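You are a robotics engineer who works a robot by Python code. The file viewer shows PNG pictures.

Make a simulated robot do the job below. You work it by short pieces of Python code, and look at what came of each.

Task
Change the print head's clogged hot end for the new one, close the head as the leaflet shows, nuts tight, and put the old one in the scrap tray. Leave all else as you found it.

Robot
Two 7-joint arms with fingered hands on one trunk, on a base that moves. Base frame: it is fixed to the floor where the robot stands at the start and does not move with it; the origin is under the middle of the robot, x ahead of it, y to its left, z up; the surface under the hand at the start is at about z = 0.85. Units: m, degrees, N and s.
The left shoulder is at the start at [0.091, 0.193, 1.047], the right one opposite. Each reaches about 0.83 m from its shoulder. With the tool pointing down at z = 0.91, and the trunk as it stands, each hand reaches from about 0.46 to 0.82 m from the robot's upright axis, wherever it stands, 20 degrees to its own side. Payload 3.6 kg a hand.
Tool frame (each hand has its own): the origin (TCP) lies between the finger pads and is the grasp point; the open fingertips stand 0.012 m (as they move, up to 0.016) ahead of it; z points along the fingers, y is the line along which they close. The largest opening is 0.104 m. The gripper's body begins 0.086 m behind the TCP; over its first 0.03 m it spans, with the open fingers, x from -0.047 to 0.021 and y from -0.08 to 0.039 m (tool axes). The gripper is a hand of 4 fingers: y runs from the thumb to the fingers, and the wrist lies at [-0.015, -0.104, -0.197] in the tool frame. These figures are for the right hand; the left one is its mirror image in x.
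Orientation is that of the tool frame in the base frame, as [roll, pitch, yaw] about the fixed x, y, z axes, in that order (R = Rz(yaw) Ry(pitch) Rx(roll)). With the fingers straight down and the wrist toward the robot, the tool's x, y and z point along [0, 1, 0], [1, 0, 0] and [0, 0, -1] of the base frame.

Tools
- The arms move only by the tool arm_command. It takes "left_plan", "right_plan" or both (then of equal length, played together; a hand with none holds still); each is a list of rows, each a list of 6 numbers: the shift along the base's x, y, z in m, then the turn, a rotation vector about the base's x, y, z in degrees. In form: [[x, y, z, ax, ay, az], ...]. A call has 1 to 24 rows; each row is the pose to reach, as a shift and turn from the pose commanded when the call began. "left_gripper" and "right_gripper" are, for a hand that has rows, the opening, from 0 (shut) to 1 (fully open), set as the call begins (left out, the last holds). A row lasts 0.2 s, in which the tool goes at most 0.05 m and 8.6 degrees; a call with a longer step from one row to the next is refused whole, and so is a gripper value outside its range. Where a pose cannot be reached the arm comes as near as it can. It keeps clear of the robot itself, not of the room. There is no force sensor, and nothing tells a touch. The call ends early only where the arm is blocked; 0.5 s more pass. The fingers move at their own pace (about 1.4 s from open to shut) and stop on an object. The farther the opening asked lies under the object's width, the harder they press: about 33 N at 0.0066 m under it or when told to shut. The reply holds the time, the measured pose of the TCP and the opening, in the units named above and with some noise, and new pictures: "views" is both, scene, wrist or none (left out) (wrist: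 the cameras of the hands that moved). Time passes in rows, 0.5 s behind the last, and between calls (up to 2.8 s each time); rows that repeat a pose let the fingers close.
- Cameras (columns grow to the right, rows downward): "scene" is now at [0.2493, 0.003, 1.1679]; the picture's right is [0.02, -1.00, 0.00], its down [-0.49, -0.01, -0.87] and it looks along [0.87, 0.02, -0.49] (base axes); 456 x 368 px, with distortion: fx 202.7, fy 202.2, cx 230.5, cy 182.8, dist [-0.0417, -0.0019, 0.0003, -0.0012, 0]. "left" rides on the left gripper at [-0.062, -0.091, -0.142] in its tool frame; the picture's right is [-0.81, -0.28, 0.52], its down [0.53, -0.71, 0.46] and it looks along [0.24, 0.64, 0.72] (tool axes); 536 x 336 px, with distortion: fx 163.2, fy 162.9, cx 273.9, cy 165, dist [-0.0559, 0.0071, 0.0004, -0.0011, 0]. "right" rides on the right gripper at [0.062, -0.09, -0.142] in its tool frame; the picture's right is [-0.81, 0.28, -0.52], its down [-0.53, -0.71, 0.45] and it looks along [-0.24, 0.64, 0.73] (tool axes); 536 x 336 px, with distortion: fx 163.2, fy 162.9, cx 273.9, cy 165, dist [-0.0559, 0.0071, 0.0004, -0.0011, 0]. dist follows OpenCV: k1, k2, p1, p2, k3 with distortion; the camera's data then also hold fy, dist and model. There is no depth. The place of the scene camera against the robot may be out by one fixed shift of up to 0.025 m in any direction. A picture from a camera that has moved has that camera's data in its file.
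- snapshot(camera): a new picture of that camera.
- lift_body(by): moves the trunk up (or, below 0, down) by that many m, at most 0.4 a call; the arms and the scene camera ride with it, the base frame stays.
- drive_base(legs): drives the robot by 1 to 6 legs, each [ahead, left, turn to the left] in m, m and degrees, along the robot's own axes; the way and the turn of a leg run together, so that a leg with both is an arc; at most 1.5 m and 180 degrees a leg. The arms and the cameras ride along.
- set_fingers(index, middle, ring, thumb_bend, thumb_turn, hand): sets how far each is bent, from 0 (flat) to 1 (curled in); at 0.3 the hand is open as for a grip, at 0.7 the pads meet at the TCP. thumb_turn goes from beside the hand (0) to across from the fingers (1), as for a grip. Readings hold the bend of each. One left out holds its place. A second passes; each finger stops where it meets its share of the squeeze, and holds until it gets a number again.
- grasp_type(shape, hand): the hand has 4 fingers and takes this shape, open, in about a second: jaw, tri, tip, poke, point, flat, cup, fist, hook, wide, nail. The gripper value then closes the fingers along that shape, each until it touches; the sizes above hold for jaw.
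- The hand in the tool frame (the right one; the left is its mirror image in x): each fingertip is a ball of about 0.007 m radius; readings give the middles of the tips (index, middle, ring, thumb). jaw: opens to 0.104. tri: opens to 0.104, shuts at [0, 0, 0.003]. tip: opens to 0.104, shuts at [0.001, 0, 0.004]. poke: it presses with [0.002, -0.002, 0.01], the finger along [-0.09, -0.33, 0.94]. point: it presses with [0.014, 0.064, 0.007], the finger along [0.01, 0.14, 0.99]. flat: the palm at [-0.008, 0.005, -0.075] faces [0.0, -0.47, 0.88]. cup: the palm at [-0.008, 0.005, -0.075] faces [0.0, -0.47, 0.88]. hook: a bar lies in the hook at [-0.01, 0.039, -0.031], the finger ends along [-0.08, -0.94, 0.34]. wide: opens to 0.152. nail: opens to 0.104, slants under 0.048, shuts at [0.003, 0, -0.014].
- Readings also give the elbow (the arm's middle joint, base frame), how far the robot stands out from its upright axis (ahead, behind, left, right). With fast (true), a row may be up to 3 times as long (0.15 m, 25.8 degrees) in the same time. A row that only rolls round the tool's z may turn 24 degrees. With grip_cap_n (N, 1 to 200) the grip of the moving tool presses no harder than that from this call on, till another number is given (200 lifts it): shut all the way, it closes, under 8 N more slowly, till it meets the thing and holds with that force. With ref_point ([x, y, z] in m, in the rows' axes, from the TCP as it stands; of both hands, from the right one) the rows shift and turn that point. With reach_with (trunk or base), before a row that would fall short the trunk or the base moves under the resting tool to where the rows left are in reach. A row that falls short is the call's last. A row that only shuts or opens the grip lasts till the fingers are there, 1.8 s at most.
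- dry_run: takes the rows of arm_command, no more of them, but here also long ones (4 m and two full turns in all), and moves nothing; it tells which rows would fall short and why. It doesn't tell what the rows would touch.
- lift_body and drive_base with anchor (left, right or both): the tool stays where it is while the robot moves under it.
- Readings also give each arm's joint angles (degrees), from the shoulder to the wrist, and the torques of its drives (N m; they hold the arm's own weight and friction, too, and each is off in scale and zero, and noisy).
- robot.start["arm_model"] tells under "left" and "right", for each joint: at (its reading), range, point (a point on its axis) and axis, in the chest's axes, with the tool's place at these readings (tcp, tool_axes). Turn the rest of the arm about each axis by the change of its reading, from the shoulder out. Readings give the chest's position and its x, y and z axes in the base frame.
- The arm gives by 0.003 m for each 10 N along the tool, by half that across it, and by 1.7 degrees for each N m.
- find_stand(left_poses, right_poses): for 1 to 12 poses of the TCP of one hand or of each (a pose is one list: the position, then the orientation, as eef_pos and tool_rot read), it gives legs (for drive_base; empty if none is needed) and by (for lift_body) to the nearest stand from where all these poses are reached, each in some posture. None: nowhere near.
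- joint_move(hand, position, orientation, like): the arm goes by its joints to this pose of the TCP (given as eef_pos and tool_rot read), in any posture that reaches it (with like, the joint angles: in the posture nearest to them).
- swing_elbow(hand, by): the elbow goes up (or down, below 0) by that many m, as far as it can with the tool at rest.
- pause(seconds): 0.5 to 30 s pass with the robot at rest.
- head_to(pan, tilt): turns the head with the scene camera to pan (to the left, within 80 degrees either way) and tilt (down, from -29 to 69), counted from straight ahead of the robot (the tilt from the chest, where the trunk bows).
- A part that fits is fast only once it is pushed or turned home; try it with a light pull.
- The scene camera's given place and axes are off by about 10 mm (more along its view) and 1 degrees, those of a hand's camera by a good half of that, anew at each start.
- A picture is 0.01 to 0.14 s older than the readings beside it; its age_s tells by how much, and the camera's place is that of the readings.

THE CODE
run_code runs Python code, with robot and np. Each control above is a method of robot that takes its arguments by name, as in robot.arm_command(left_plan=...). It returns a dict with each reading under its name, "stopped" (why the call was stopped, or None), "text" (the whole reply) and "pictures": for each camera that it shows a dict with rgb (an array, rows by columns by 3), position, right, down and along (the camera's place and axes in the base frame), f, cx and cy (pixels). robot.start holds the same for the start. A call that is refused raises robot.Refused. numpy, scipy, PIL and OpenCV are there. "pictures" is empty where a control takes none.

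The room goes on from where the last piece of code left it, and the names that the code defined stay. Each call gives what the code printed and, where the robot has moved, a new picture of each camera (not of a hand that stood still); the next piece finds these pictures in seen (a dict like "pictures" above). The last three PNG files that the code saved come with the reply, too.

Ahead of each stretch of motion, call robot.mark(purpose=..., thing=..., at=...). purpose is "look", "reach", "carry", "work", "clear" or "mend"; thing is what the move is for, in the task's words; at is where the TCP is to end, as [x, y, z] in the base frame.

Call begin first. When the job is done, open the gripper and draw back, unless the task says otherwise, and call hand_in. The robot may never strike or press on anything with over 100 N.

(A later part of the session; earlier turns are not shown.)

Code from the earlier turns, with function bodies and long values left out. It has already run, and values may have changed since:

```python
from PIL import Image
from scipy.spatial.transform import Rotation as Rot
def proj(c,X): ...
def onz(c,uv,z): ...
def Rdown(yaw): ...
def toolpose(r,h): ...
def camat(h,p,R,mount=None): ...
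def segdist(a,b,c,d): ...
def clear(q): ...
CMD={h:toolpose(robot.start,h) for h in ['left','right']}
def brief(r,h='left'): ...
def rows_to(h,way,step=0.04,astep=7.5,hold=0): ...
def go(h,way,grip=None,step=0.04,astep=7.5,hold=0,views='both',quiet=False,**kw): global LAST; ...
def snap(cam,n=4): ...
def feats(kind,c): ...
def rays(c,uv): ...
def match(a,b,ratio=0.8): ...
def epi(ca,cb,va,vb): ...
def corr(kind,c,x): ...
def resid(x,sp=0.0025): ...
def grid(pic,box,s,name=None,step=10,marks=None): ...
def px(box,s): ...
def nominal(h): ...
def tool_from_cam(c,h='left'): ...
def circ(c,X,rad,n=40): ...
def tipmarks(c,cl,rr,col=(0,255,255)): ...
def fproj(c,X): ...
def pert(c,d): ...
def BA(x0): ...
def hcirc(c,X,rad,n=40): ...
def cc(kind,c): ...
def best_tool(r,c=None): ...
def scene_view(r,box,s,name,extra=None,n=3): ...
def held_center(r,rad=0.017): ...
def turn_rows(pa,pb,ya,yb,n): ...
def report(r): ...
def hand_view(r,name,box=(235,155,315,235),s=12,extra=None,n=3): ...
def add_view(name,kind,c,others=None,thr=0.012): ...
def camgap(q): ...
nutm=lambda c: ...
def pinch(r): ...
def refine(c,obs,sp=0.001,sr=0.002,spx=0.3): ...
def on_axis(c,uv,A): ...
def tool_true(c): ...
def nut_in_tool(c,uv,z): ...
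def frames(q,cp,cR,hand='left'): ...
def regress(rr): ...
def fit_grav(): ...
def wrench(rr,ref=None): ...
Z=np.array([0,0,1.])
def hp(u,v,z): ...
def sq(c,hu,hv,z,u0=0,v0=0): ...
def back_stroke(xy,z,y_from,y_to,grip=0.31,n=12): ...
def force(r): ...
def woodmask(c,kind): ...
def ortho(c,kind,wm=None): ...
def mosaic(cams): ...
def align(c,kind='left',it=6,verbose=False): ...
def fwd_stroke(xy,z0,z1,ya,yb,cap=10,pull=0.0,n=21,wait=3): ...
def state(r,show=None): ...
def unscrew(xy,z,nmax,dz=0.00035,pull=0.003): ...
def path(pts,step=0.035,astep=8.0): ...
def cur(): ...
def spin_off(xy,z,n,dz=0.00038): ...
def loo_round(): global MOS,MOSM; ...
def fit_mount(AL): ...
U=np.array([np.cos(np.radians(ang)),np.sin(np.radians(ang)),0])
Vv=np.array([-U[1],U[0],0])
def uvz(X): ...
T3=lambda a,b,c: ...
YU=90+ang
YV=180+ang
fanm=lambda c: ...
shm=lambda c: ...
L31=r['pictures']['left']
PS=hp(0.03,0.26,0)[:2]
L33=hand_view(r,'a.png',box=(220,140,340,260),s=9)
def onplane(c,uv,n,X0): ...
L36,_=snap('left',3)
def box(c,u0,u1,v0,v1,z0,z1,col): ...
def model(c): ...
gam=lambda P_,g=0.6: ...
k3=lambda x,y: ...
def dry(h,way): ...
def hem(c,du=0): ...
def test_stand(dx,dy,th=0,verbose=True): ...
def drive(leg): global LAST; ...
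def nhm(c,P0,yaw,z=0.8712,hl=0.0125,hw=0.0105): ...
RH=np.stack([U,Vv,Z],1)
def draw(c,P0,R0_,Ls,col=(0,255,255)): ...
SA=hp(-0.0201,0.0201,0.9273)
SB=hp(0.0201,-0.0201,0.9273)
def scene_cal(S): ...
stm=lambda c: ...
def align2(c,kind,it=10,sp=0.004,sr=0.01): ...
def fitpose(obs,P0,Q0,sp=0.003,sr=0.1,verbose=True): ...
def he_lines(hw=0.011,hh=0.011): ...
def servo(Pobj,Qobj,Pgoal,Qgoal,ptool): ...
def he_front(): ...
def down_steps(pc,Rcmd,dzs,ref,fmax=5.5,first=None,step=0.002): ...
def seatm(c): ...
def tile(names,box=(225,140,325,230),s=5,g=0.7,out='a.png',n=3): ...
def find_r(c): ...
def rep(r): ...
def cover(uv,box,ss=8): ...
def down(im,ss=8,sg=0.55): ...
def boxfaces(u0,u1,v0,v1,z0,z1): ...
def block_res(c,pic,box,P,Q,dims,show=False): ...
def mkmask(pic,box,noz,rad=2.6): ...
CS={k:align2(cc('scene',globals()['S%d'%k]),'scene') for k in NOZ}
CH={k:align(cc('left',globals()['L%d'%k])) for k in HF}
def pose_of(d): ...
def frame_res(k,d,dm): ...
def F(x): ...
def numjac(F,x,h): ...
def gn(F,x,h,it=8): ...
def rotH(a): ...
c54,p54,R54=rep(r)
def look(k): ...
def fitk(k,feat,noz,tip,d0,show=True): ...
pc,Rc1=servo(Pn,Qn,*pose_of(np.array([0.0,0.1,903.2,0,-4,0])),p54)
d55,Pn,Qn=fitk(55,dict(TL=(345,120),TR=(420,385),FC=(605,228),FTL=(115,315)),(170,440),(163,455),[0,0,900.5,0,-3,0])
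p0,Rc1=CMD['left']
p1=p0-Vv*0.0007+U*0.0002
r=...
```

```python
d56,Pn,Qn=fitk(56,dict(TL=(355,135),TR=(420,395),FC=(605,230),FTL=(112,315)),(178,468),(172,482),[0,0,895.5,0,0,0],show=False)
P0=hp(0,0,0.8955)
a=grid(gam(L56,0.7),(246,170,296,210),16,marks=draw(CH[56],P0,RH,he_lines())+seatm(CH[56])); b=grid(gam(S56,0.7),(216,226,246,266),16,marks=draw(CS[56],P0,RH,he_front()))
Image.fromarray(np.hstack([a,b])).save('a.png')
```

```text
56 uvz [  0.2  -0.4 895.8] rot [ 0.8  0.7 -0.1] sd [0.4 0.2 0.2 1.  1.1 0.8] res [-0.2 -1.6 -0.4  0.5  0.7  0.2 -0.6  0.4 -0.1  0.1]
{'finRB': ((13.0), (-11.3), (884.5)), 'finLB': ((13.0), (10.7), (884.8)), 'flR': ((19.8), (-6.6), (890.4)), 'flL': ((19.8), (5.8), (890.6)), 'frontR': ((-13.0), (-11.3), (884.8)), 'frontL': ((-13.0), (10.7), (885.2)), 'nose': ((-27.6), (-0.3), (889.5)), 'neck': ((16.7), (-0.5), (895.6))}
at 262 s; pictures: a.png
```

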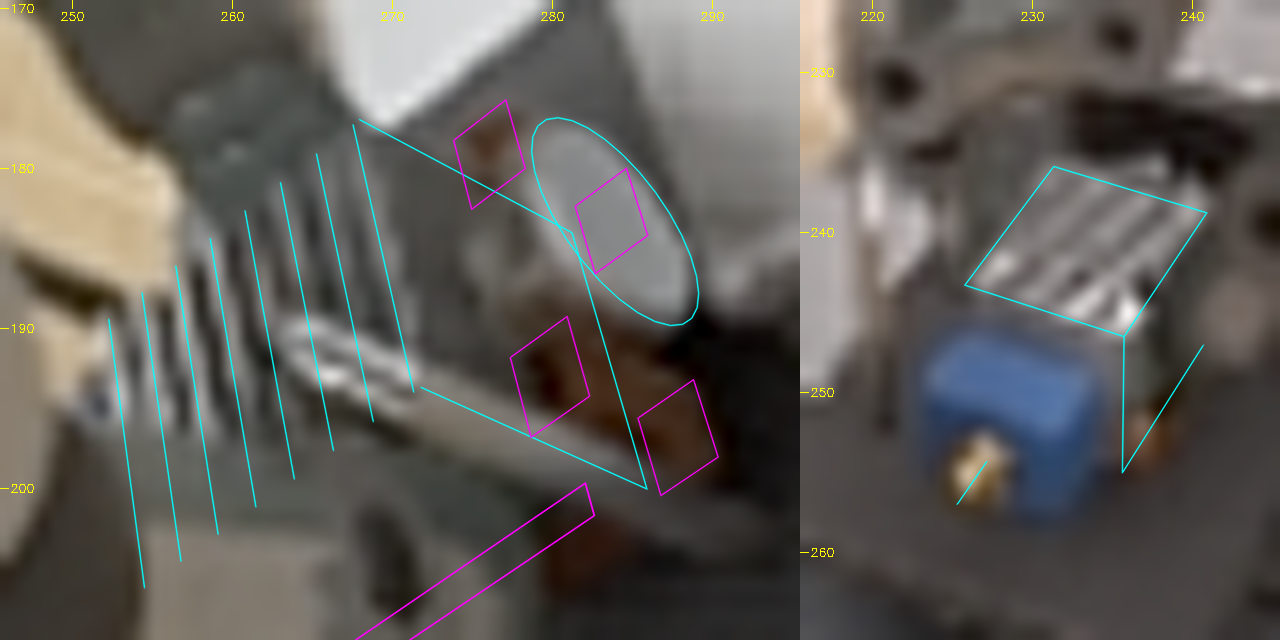

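```python
p0,Rc1=CMD['left']
robot.mark(purpose='work',thing='new hot end',at=[float(t) for t in p0-Z*0.0013])
r=go('left',[(p0-Z*0.0013,Rc1)],quiet=True); rep(r)
robot.mark(purpose='clear',thing='new hot end',at=[float(t) for t in p0+Z*0.04])
r=go('left',[(p0+Z*0.0008,Rc1),(p0+Z*0.001,Rc1),(p0+Z*0.0015,Rc1),(p0+Z*0.012+U*0.001,Rc1),(p0+Z*0.04+U*0.001,rotH([0,-4,0])@Rc1,0.03)],grip=0.33,quiet=True); rep(r)
look(57)
a=grid(gam(L57,0.7),(255,175,315,225),14,marks=draw(CH[57],P0,RH,he_lines())+seatm(CH[57])); b=grid(gam(S57,0.7),(212,220,252,270),14,marks=draw(CS[57],P0,RH,he_front()))
Image.fromarray(np.hstack([a,b])).save('a.png')
a=grid(gam(L57,0.7),(255,175,315,225),14); b=grid(gam(S57,0.7),(212,220,252,270),14)
Image.fromarray(np.hstack([a,b])).save('b.png')
```

```text
cmd [  3.1   2.4 900.4] tool [  2.    1.1 902. ] idx [  2.9  15.7 898. ] th [  2.8 -15.4 897. ] mid [  2.9   0.2 897.5] F [ 0.1 -0.5  6.4] w 0.0147
cmd [  4.1   2.4 941.7] tool [  4.1  -0.2 941.3] idx [  2.5  24.5 939.1] th [  4.5 -24.3 935.7] mid [  3.5   0.1 937.4] F [ 0.4 -0.4  0.4] w 0.0352
at 264 s; pictures: scene, left, a.png, b.png
```

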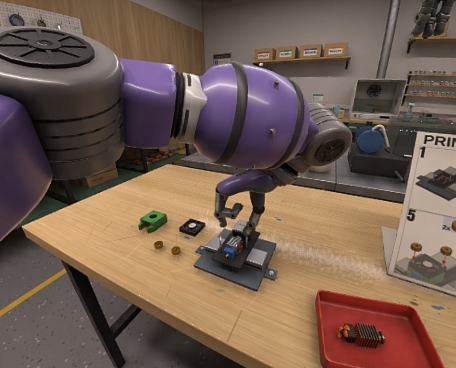

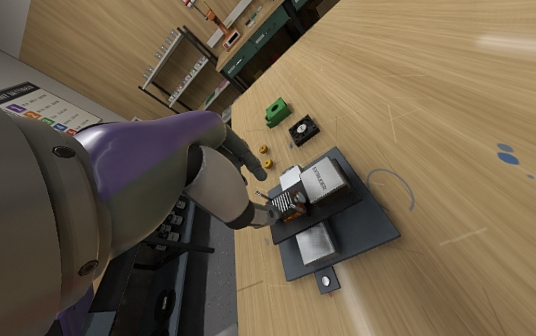

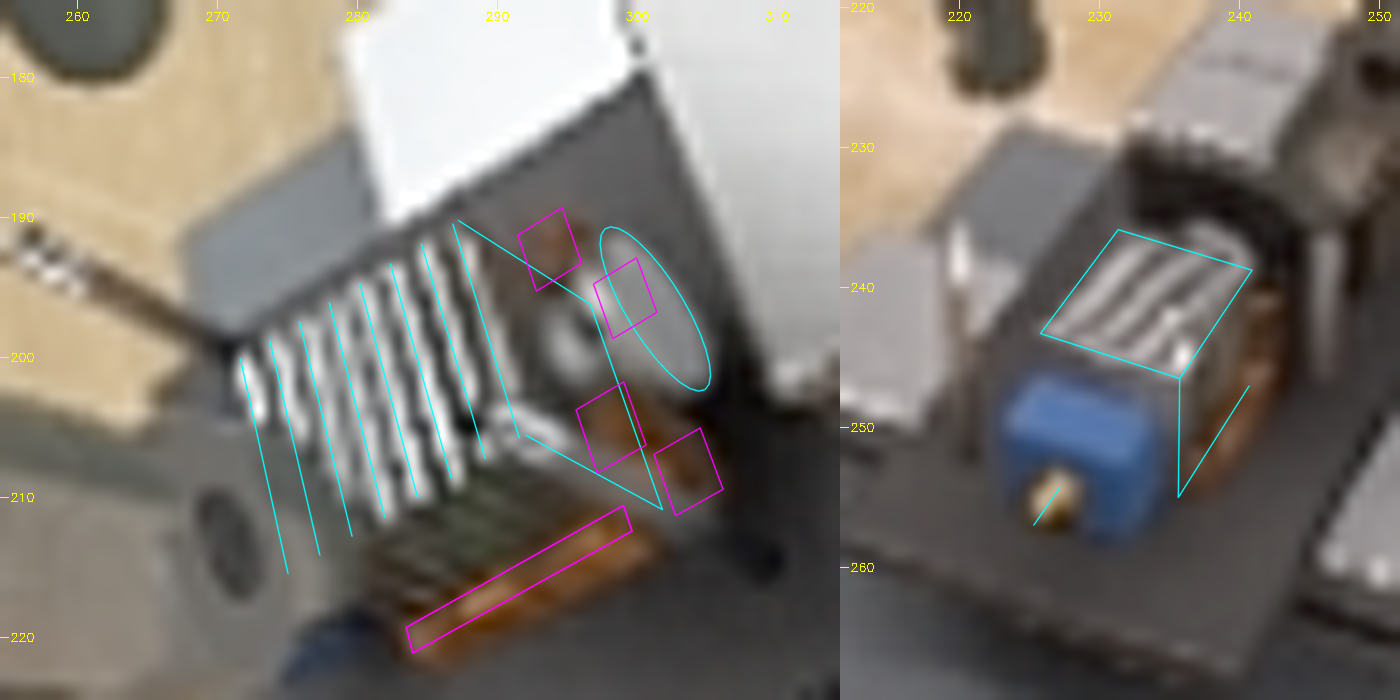

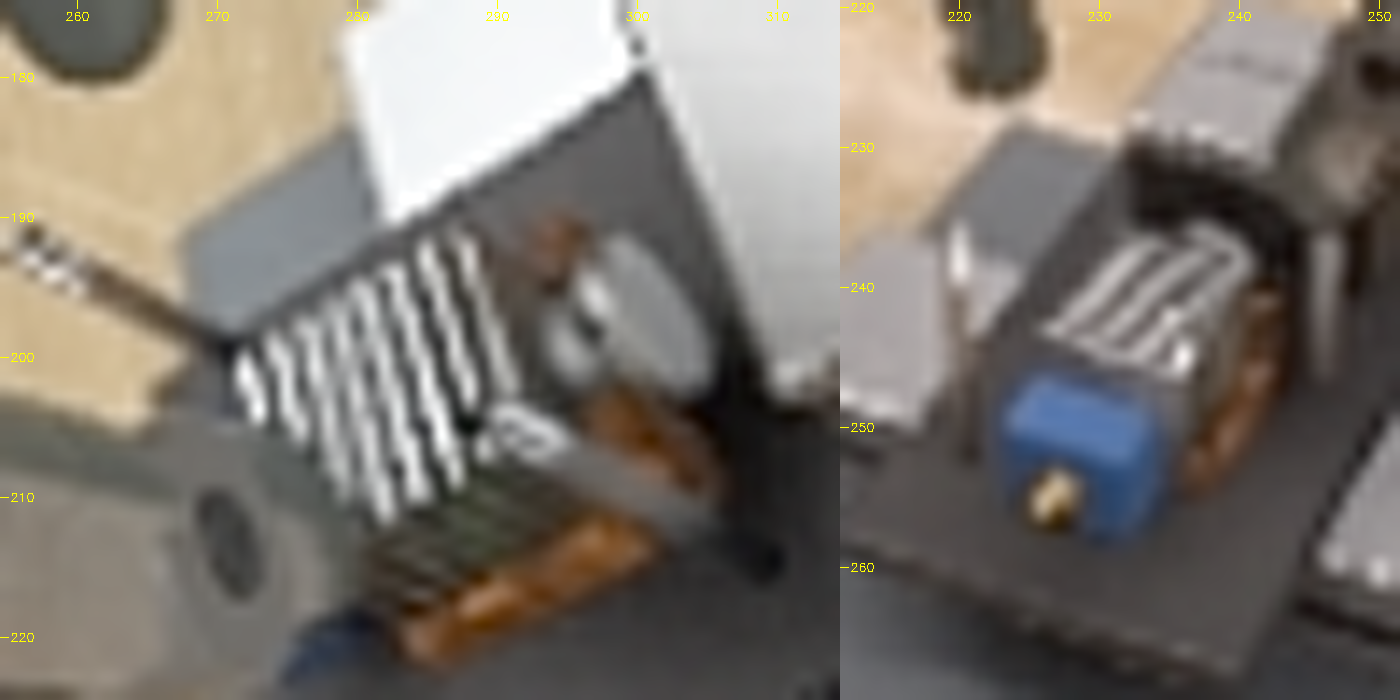

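```python
def sh_lines():
    t=np.linspace(0,2*np.pi,20); Ls=[np.array([[-.025,-.025,0],[.025,-.025,0],[.025,.025,0],[-.025,.025,0],[-.025,-.025,0]])]
    for a in (-1,1):
        for b in (-1,1): Ls.append(np.c_[a*.0201+.00275*np.cos(t),b*.0201+.00275*np.sin(t),0*t])
    Ls.append(np.array([[.025,-.025,0],[.025,-.025,-.0269],[-.025,-.025,-.0269]]))
    return Ls
c36a=align(cc('left',L36)); c31a=align(cc('left',L31))
a=grid(gam(L36,0.7),(235,150,325,240),9,marks=draw(c36a,hp(.0311,.2603,.8773),RH,sh_lines()))
b=grid(gam(L31,0.7),(230,145,320,235),9,marks=draw(c31a,hp(0,0,.9123),RH,sh_lines()))
Image.fromarray(np.hstack([a,b])).save('a.png')
c=CH[57]
grid(gam(L57,0.7),(255,88,305,138),16,'b.png',marks=draw(c,hp(.0311,.2603,.8773),RH,sh_lines()))
print(YV,YU,PS,uvz(np.r_[PS[:2],0.87]),CMD['left'][0])
```

```text
159.88835920277202 69.88835920277202 [0.6699 0.271 ] [ 30. 260. 870.] [0.557  0.038  0.9417]
at 264 s; pictures: a.png, b.png
```

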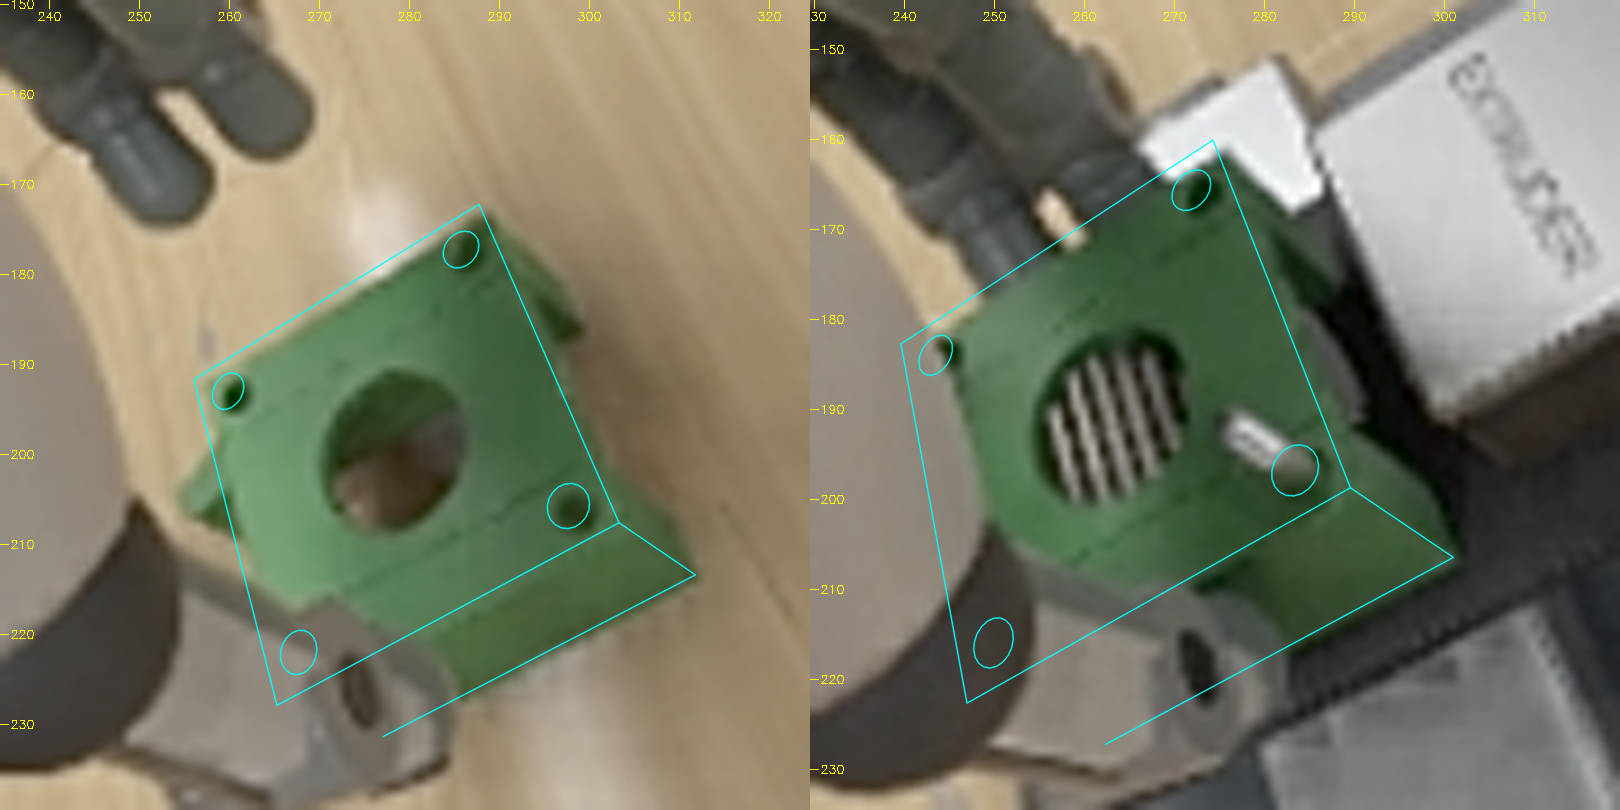

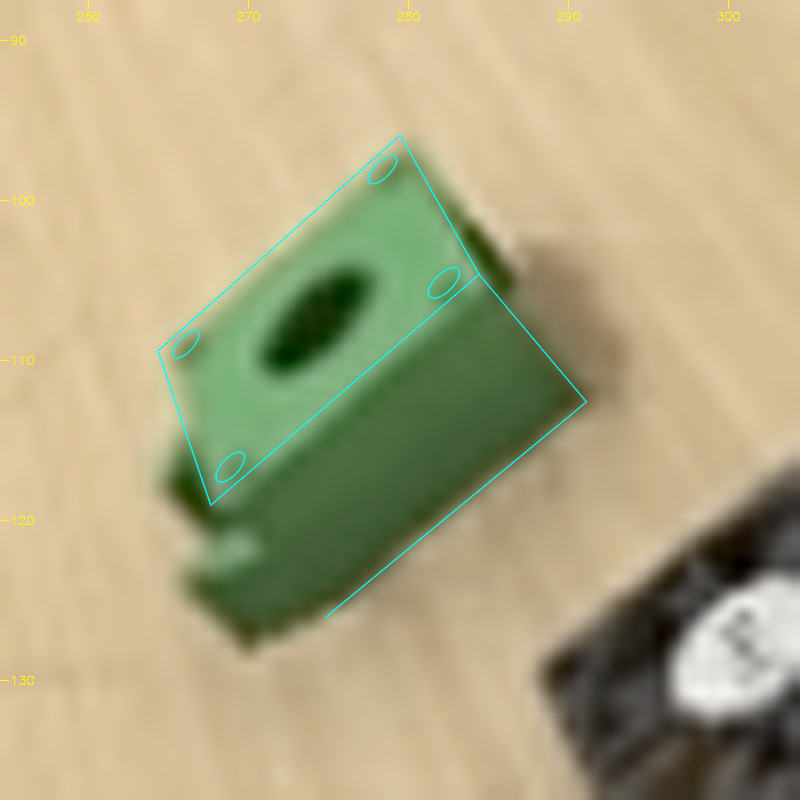

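```python
gS=hp(0.0316,0.2608,0.8716)
robot.mark(purpose='reach',thing='green shroud',at=[float(t) for t in gS])
p0,Rc1=CMD['left']; Ry=Rdown(YV)
from scipy.spatial.transform import Slerp
def smooth(pts,Ra,Rb,step=0.035):
    from scipy.interpolate import PchipInterpolator
    Pp=np.array(pts,float); d=np.maximum(np.linalg.norm(np.diff(Pp,axis=0),axis=1)/step,1.0); t=np.r_[0,np.cumsum(d)]
    f=PchipInterpolator(t,Pp); n=int(np.ceil(t[-1])); sl=Slerp([0,1],Rot.from_matrix([Ra,Rb]))
    return [(f(t[-1]*i/n),sl(i/n).as_matrix(),0.05) for i in range(1,n+1)]
way=smooth([p0,hp(0.007,0.03,0.952),hp(0.022,0.17,0.945),hp(0.0312,0.2607,0.918)],Rc1,Ry)
r=go('left',way,quiet=True)
r2=robot.grasp_type(shape='tri',hand='left'); print(r2['stopped'],r2['left_fingertips'])
L58,_=snap('left',4); c58=align(cc('left',L58)); p58,R58=tool_true(c58); print(uvz(p58),uvz(CMD['left'][0]),np.degrees(Rot.from_matrix(RH.T@R58@Ry.T@RH).as_rotvec()).round(2))
grid(gam(L58,0.7),(245,160,325,240),12,'a.png',marks=draw(c58,hp(.0311,.2603,.8773),RH,sh_lines()))
```

```text
None [[-0.0074, 0.0571, 0.0037], [0.0098, 0.0533, 0.0048], [0.0256, -0.0068, -0.0552], [0.0002, -0.058, 0.0024]]
[ 30.1 259.  920. ] [ 31.2 260.7 918. ] [ 0.03  0.07 -0.02]
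at 267 s; pictures: scene, left, a.png
```

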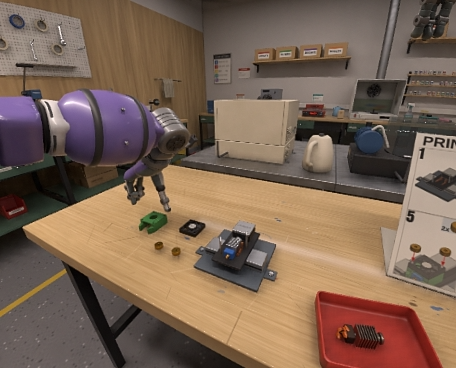

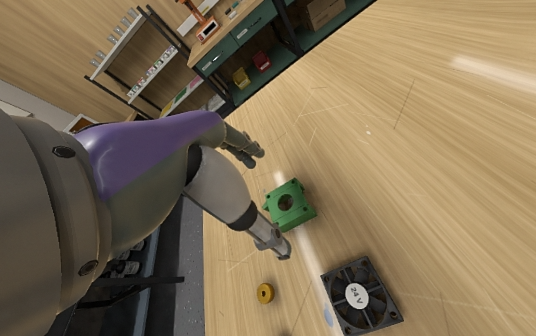

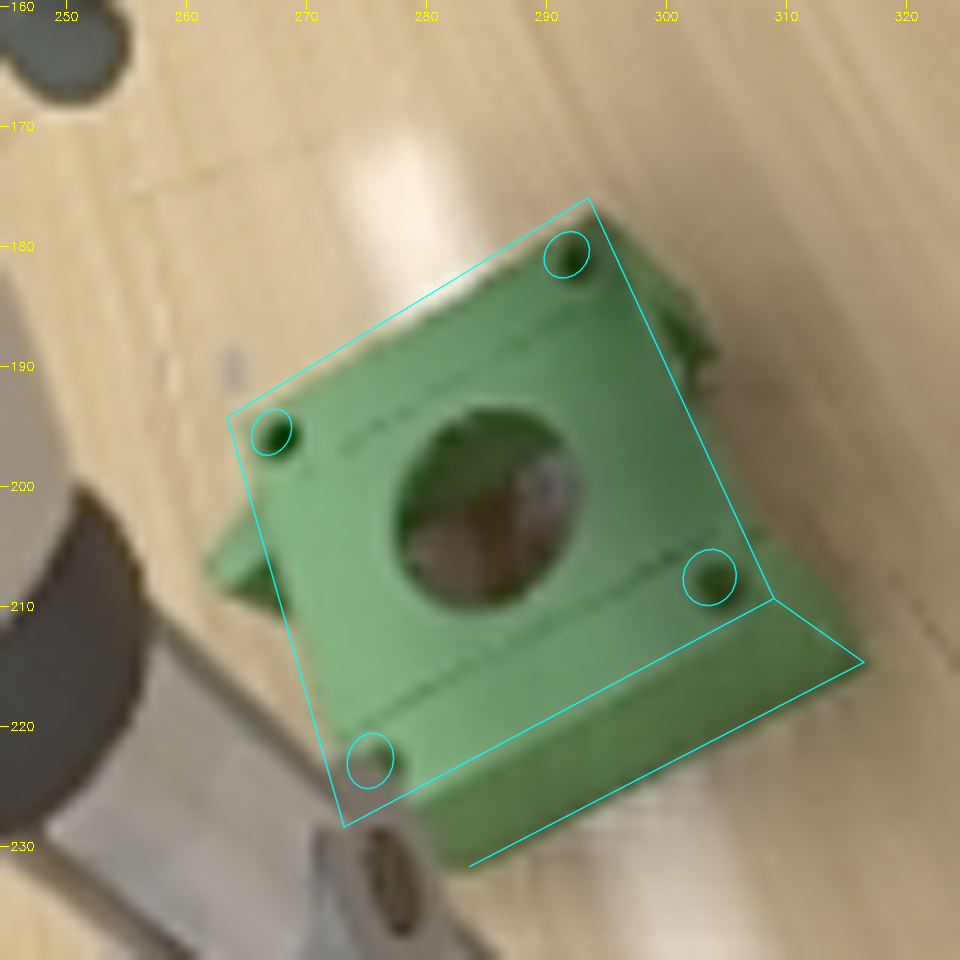

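```python
pg=hp(0.0324,0.2620,0.8708)
r=go('left',[(pg+Z*0.022,Ry,0.03),(pg+Z*0.006,Ry),(pg,Ry)],grip=0.62,quiet=True); c,p,R=rep(r)
if np.linalg.norm((uvz(p)-[31.6,260.8,871.5]))<2.5:
    r=go('left',[(pg,Ry)],grip=0.0,grip_cap_n=12,quiet=True); c59,p59,R59=rep(r); print(r['left_fingertips'])
L59,_=snap('left',4); c59=align(cc('left',L59))
a=grid(gam(L59,0.7),(230,145,320,235),9); b=grid(gam(L33,0.7),(230,145,320,235),9)
Image.fromarray(np.hstack([a,b])).save('a.png')
```

```text
cmd [ 32.4 262.  870.8] tool [ 31.9 260.5 870.3] idx [ 39.4 300.9 866.6] th [ 32.  222.  866.5] mid [ 35.7 261.5 866.5] F [-0.2  0.1 -0.4] w 0.0648
cmd [ 32.4 262.  870.8] tool [ 32.  260.5 870.8] idx [ 40.6 289.2 866.7] th [ 32.1 228.1 867.6] mid [ 36.3 258.7 867.1] F [-0.3 -0.4  0.6] w 0.0453
[[-0.0086, 0.0287, 0.0041], [0.0086, 0.029, 0.0035], [0.0249, -0.0069, -0.0573], [-0.0001, -0.0324, 0.0032]]
at 270 s; pictures: scene, left, a.png
```

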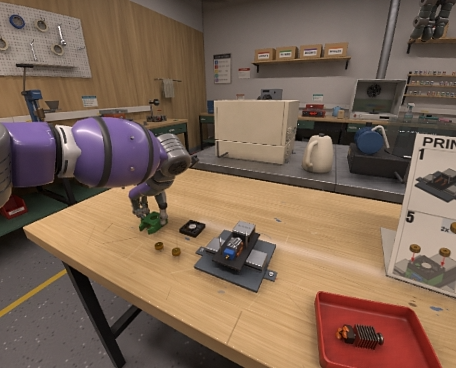

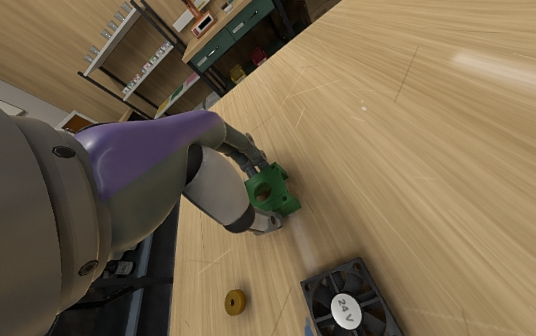

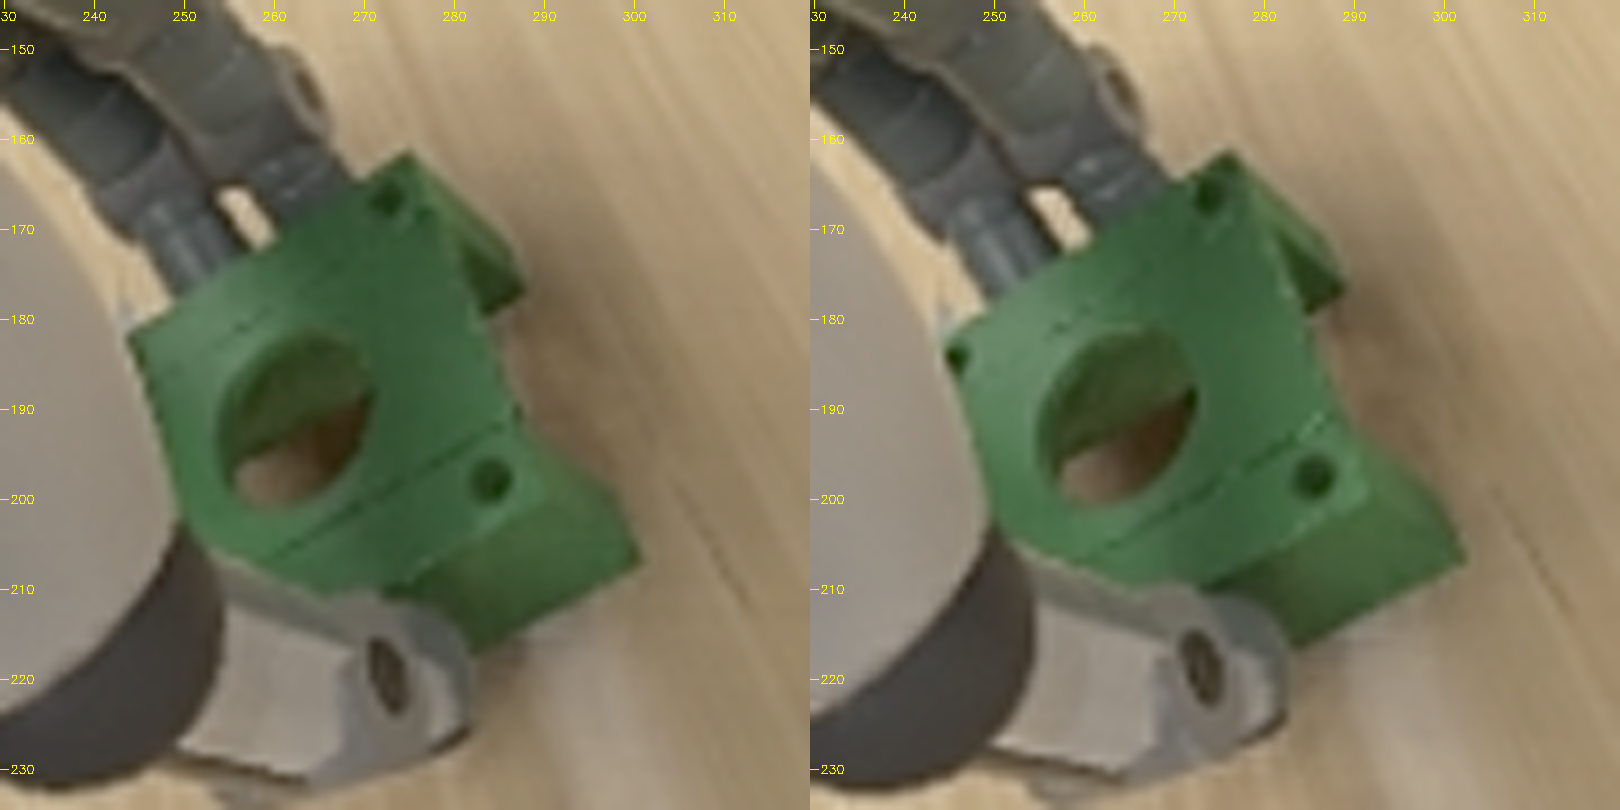

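```python
robot.mark(purpose='carry',thing='green shroud',at=[float(t) for t in hp(0.001,0.001,0.906)])
p0=CMD['left'][0]
way=smooth([p0,p0+Z*0.03,hp(0.026,0.20,0.945),hp(0.010,0.08,0.964),hp(0.002,0.012,0.962),hp(0.0015,0.001,0.954)],Ry,Ry)
r=go('left',way,quiet=True); c,p60,R60=rep(r)
L60,_=snap('left',4); c60=align(cc('left',L60)); S60,_=snap('scene',4)
ims=[grid(gam(k,0.7),(240,155,310,225),11) for k in (L60,L31)]
Image.fromarray(np.hstack(ims)).save('a.png')
grid(gam(S60,0.7),(205,205,265,265),14,'b.png')
```

```text
cmd [  1.5   1.  954. ] tool [  0.6  -0.6 953.2] idx [  8.2  27.7 948.9] th [  0.7 -33.  949.9] mid [  4.4  -2.6 949.4] F [-0.1  0.  -0.4] w 0.043
at 272 s; pictures: scene, left, a.png, b.png
```

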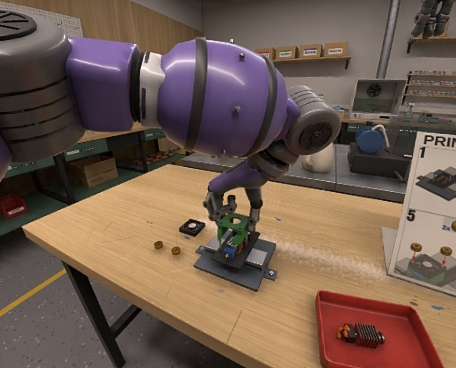

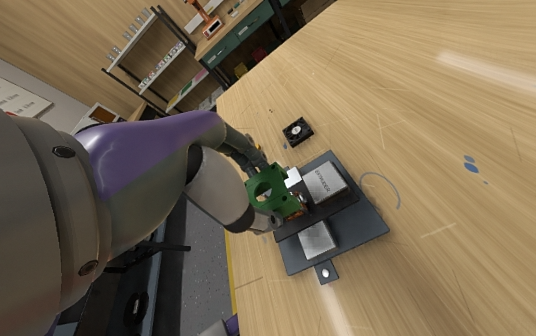

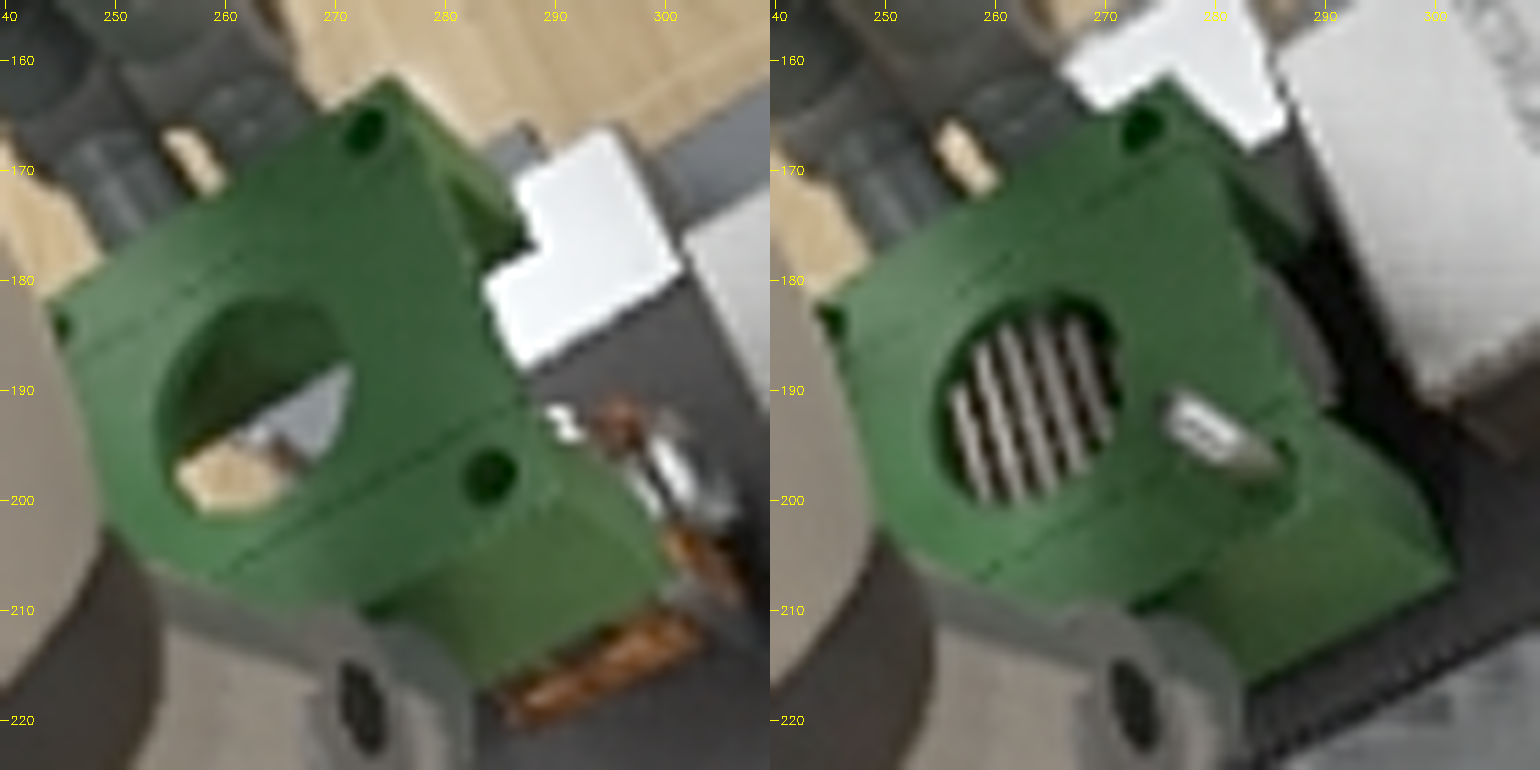

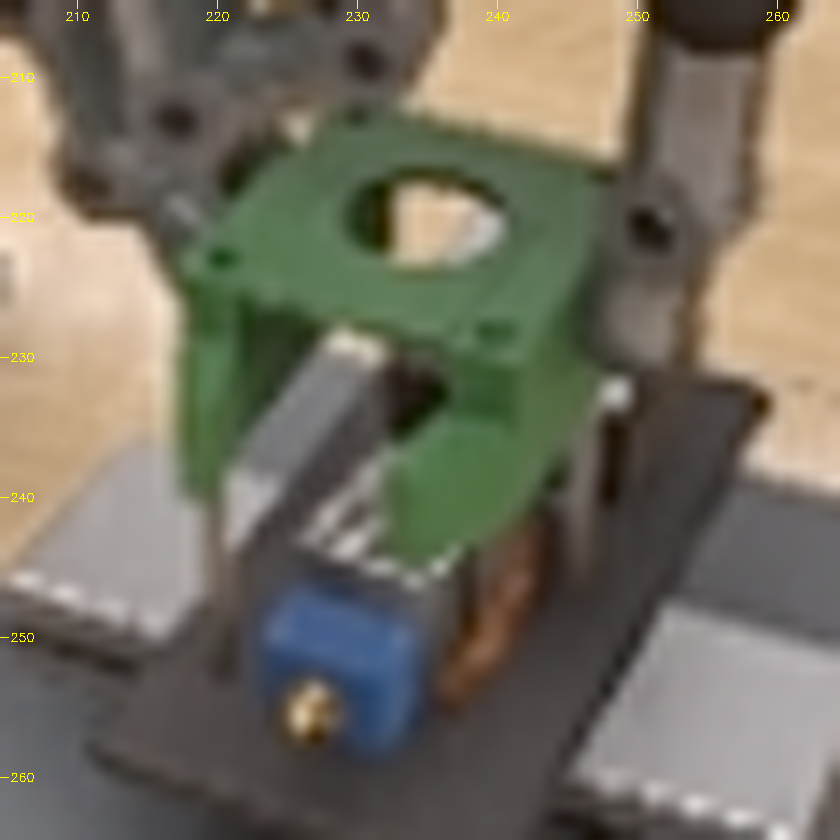

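```python
f11=px((240,155),11)
ref=dict(BL=((373,128),.9120),FL=((63,320),.9120),BR=((497,470),.9120),TC=((396,70),.9120),BC=((684,575),.8854),BH=((260,403),.9120))
body={k:(np.ravel(onz(c31a,f11(*uv),z))-hp(0,0,0.912))@RH*1000 for k,(uv,z) in ref.items()}
print({k:v.round(1) for k,v in body.items()})
cur60=dict(BL=(367,131),FL=(63,325),BR=(491,476),TC=(390,73),BC=(672,578),BH=(255,407))
p31t,R31t=tool_true(c31a); p60,R60=tool_true(c60)
Pp=p60+R60@R31t.T@(hp(0,0,0.912)-p31t); Qp=R60@R31t.T@RH
print('prior',uvz(Pp),np.degrees(Rot.from_matrix(RH.T@Qp).as_rotvec()).round(2))
obs=[(c60,body[k],f11(*cur60[k]),0.5 if k in('FL','BR') else 0.25) for k in cur60]
Ps,Qs=fitpose(obs,Pp,Qp,sp=0.001,sr=0.02)
cS60=cc('scene',S60)
for i in range(3): cS60=align(cS60,'scene',it=5)
grid(gam(S60,0.7),(205,205,265,265),14,'b.png',marks=draw(cS60,Ps,Qs,sh_lines())+[(proj(cS60,np.array([SA,SB])),(255,0,0))])
for nm,X in dict(A=(-20.1,20.1,-26.6),B=(20.1,-20.1,-26.6)).items(): print(nm,uvz(Ps+Qs@np.array(X)/1000))
```

```text
{'BL': array([21.5, 18.4,  0. ]), 'FL': array([-17.8,  19.3,   0. ]), 'BR': array([ 21.1, -21.1,   0. ]), 'TC': array([25.9, 23.2,  0. ]), 'BC': array([ 25.6, -25.8, -26.6]), 'BH': array([ 1.4, -2.6,  0. ])}
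prior [  0.1  -1.2 958.9] [ 0.33  0.11 -0.18]
centre [ -0.8  -0.8 958.5] rot about u,v,z [ 0.7  0.2 -0.5] sd [0.1 0.4 0.5 0.7 0.7 0.5] res [ 0.1  0.3 -1.  -0.7 -0.3 -0.2  0.1  0.3  1.1  0.1 -0.5 -0.3]
A [-20.8  19.8 932.3]
B [ 19.1 -20.8 931.6]
at 272 s; pictures: b.png
```

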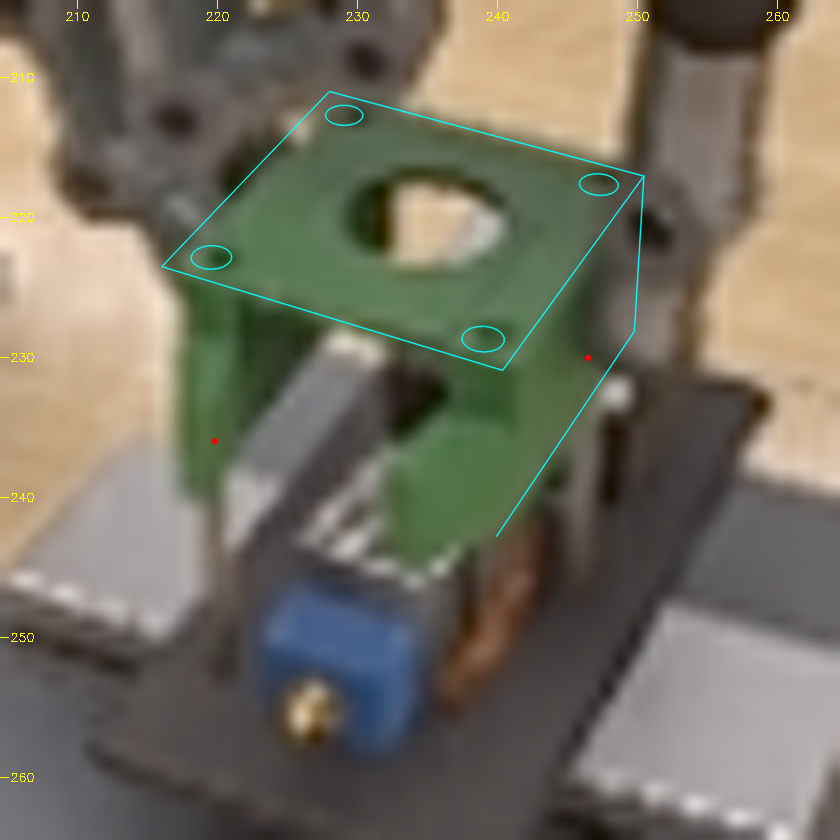

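```python
g14=px((205,205),14)
obs=[(c60,(20.1,20.1,0),f11(367,131),0.25),(c60,(-20.1,20.1,0),f11(58,325),0.7),(c60,(20.1,-20.1,0),f11(491,476),0.25),(c60,(0,0,0),f11(253,398),0.4),
     (cS60,(-20.1,20.1,0),g14(222,258),0.25),(cS60,(-20.1,-20.1,0),g14(492,333),0.25),(cS60,(20.1,20.1,0),g14(358,115),0.3),(cS60,(0,0,0),g14(426,217),0.25)]
Ps,Qs=fitpose(obs,Pp,Qp,sp=0.003,sr=0.015)
for nm,X in dict(A=(-20.1,20.1,-26.6),B=(20.1,-20.1,-26.6)).items(): print(nm,uvz(Ps+Qs@np.array(X)/1000))
t=np.linspace(0,2*np.pi,30); big=[np.c_[.0105*np.cos(t),.0105*np.sin(t),0*t]]
a=grid(gam(L60,0.7),(240,155,310,225),11,marks=draw(c60,Ps,Qs,sh_lines()+big)+[(proj(c60,np.array([SA,SB])),(255,0,0))])
b=grid(gam(S60,0.7),(205,205,260,260),14,marks=draw(cS60,Ps,Qs,sh_lines()+big)+[(proj(cS60,np.array([SA,SB])),(255,0,0))])
Image.fromarray(np.hstack([a,b])).save('a.png')
# studs in the bare views
def studs(c): return [(proj(c,np.array([S_,S_-Z*0.042])),(255,0,0),'line') for S_ in (SA,SB)]
a=grid(gam(L57,0.7),(250,175,315,225),14,marks=studs(CH[57])); b=grid(gam(S57,0.7),(212,220,252,270),14,marks=studs(CS[57]))
Image.fromarray(np.hstack([a,b])).save('b.png')
```

```text
centre [  0.5  -2.1 958.5] rot about u,v,z [-0.2 -0.  -0.7] sd [0.2 0.2 0.2 0.5 0.6 0.3] res [ 0.4 -0.  -0.4  0.6  0.2  0.1 -0.7 -0.6  0.5 -0.4  0.9  0.6 -0.3 -0.2
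 -1.3  0.2]
A [-19.3  18.1 931.8]
B [ 20.4 -22.6 931.9]
at 272 s; pictures: a.png, b.png
```

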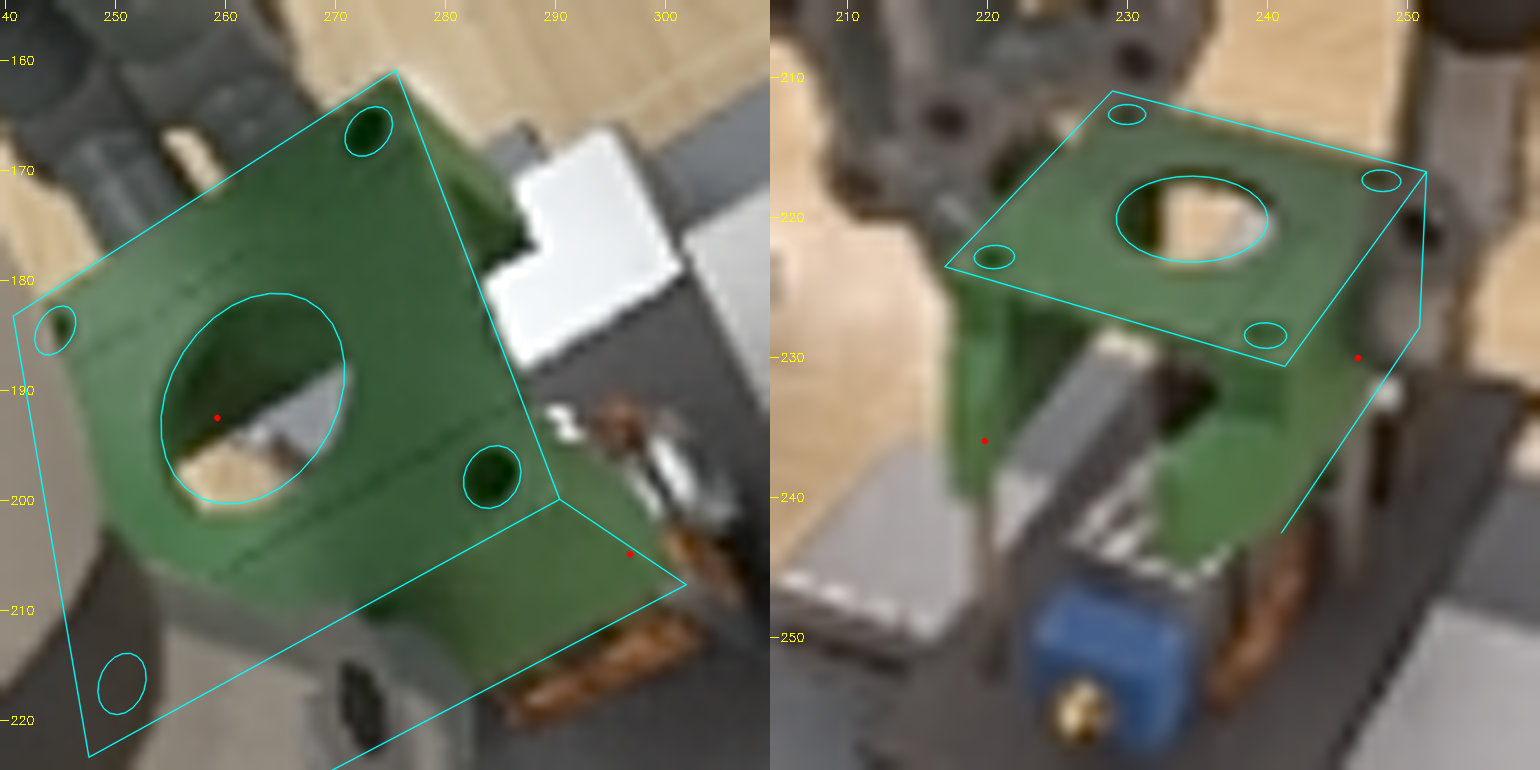

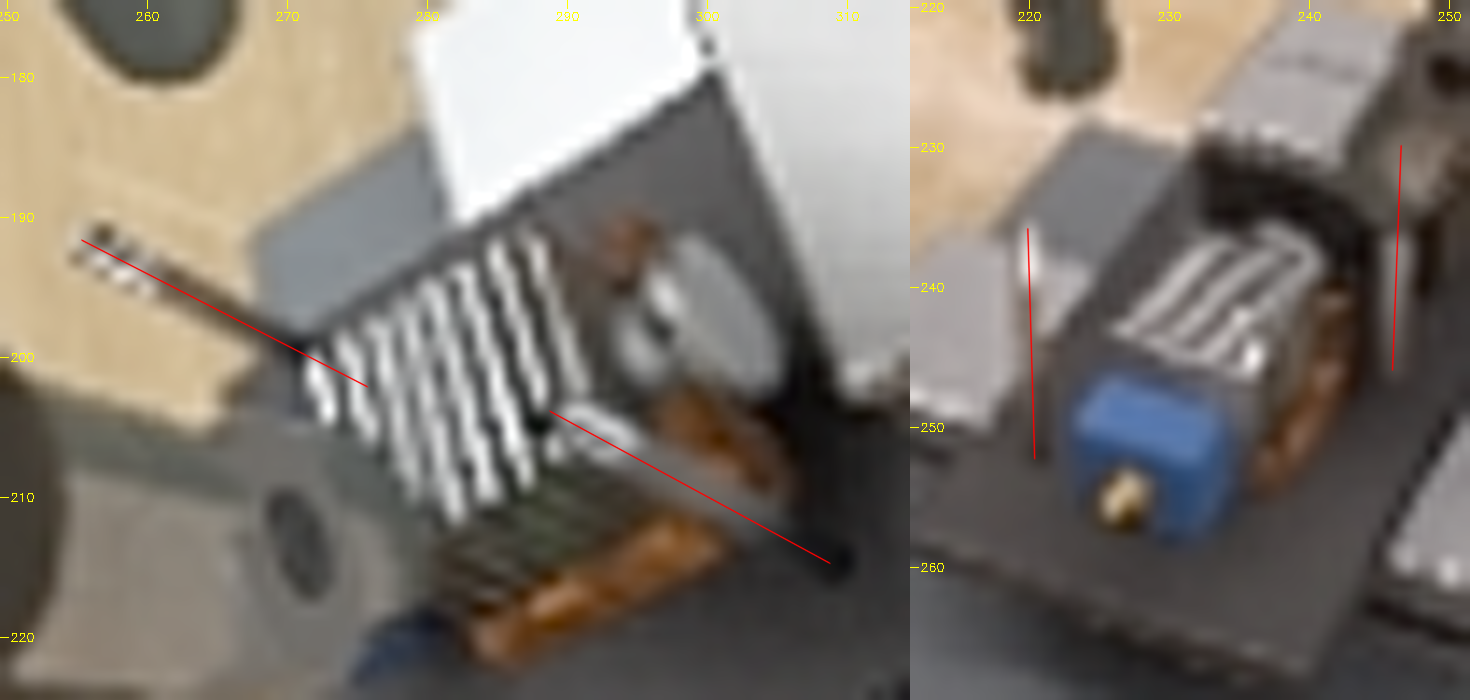

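```python
inS=R60.T@(Ps-p60); QinS=R60.T@Qs
def repS(r,inP_=None,Qin=None):
    inP_=inS if inP_ is None else inP_; Qin=QinS if Qin is None else Qin
    c=align(cc('left',r['pictures']['left'])); p,R=tool_true(c)
    print('cmd',uvz(CMD['left'][0]),'tool',uvz(p),'thing',uvz(p+R@inP_),np.degrees(Rot.from_matrix(RH.T@R@Qin).as_rotvec()).round(1),'F',(RH.T@wrench(r)[:3]).round(1),r['left_fingertips'][0],r['left_fingertips'][3])
    return c,p,R
pc,Rc1=servo(Ps,Qs,hp(0.0002,-0.0002,Ps[2]),RH,p60)
r=go('left',[(pc-Z*0.0025,Rc1)],quiet=True); c,p,R=repS(r)
```

```text
cmd [  1.1   3.  951.5] tool [  0.8   2.4 950.6] thing [  0.8   0.9 955.8] [-0.3 -0.1  0. ] F [ 0.4  0.9 -1.4] [-0.0076, 0.0283, 0.0043] [-0.0009, -0.032, 0.0027]
at 273 s; pictures: scene
```

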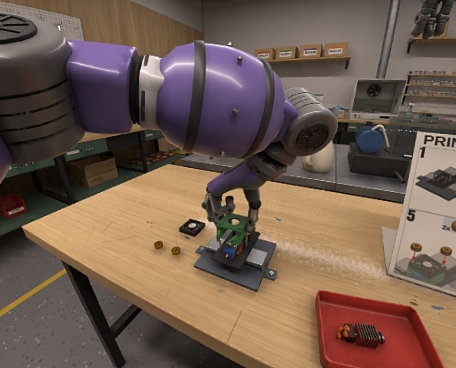

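```python
p0=CMD['left'][0]; p1=p0-Vv*0.0006-U*0.0002
r=go('left',[(p1-Z*0.001,Rc1),(p1-Z*0.0045,Rc1,0.002)],quiet=True); c,p,R=repS(r)
if wrench(r)[2]<2.5:
    r=go('left',[(p1-Z*0.0095,Rc1,0.0025)],quiet=True); c,p,R=repS(r)
L61,_=snap('left',4); S61,_=snap('scene',4)
Image.fromarray(np.hstack([grid(gam(L61,0.7),(240,155,310,225),11),grid(gam(S61,0.7),(205,205,260,260),14)])).save('a.png')
```

```text
cmd [  0.9   2.4 947. ] tool [ -0.1   1.7 945.6] thing [ -0.1   0.2 950.9] [-0.2 -0.1  0. ] F [-0.2 -0.3  0.9] [-0.0076, 0.0283, 0.0043] [-0.0009, -0.032, 0.0027]
cmd [  0.9   2.4 942. ] tool [ -0.3   1.2 941.6] thing [ -0.4  -0.3 946.9] [-0.2 -0.1 -0. ] F [0.3 1.1 0.6] [-0.0076, 0.0283, 0.0043] [-0.0009, -0.032, 0.0027]
at 275 s; pictures: scene, left, a.png
```

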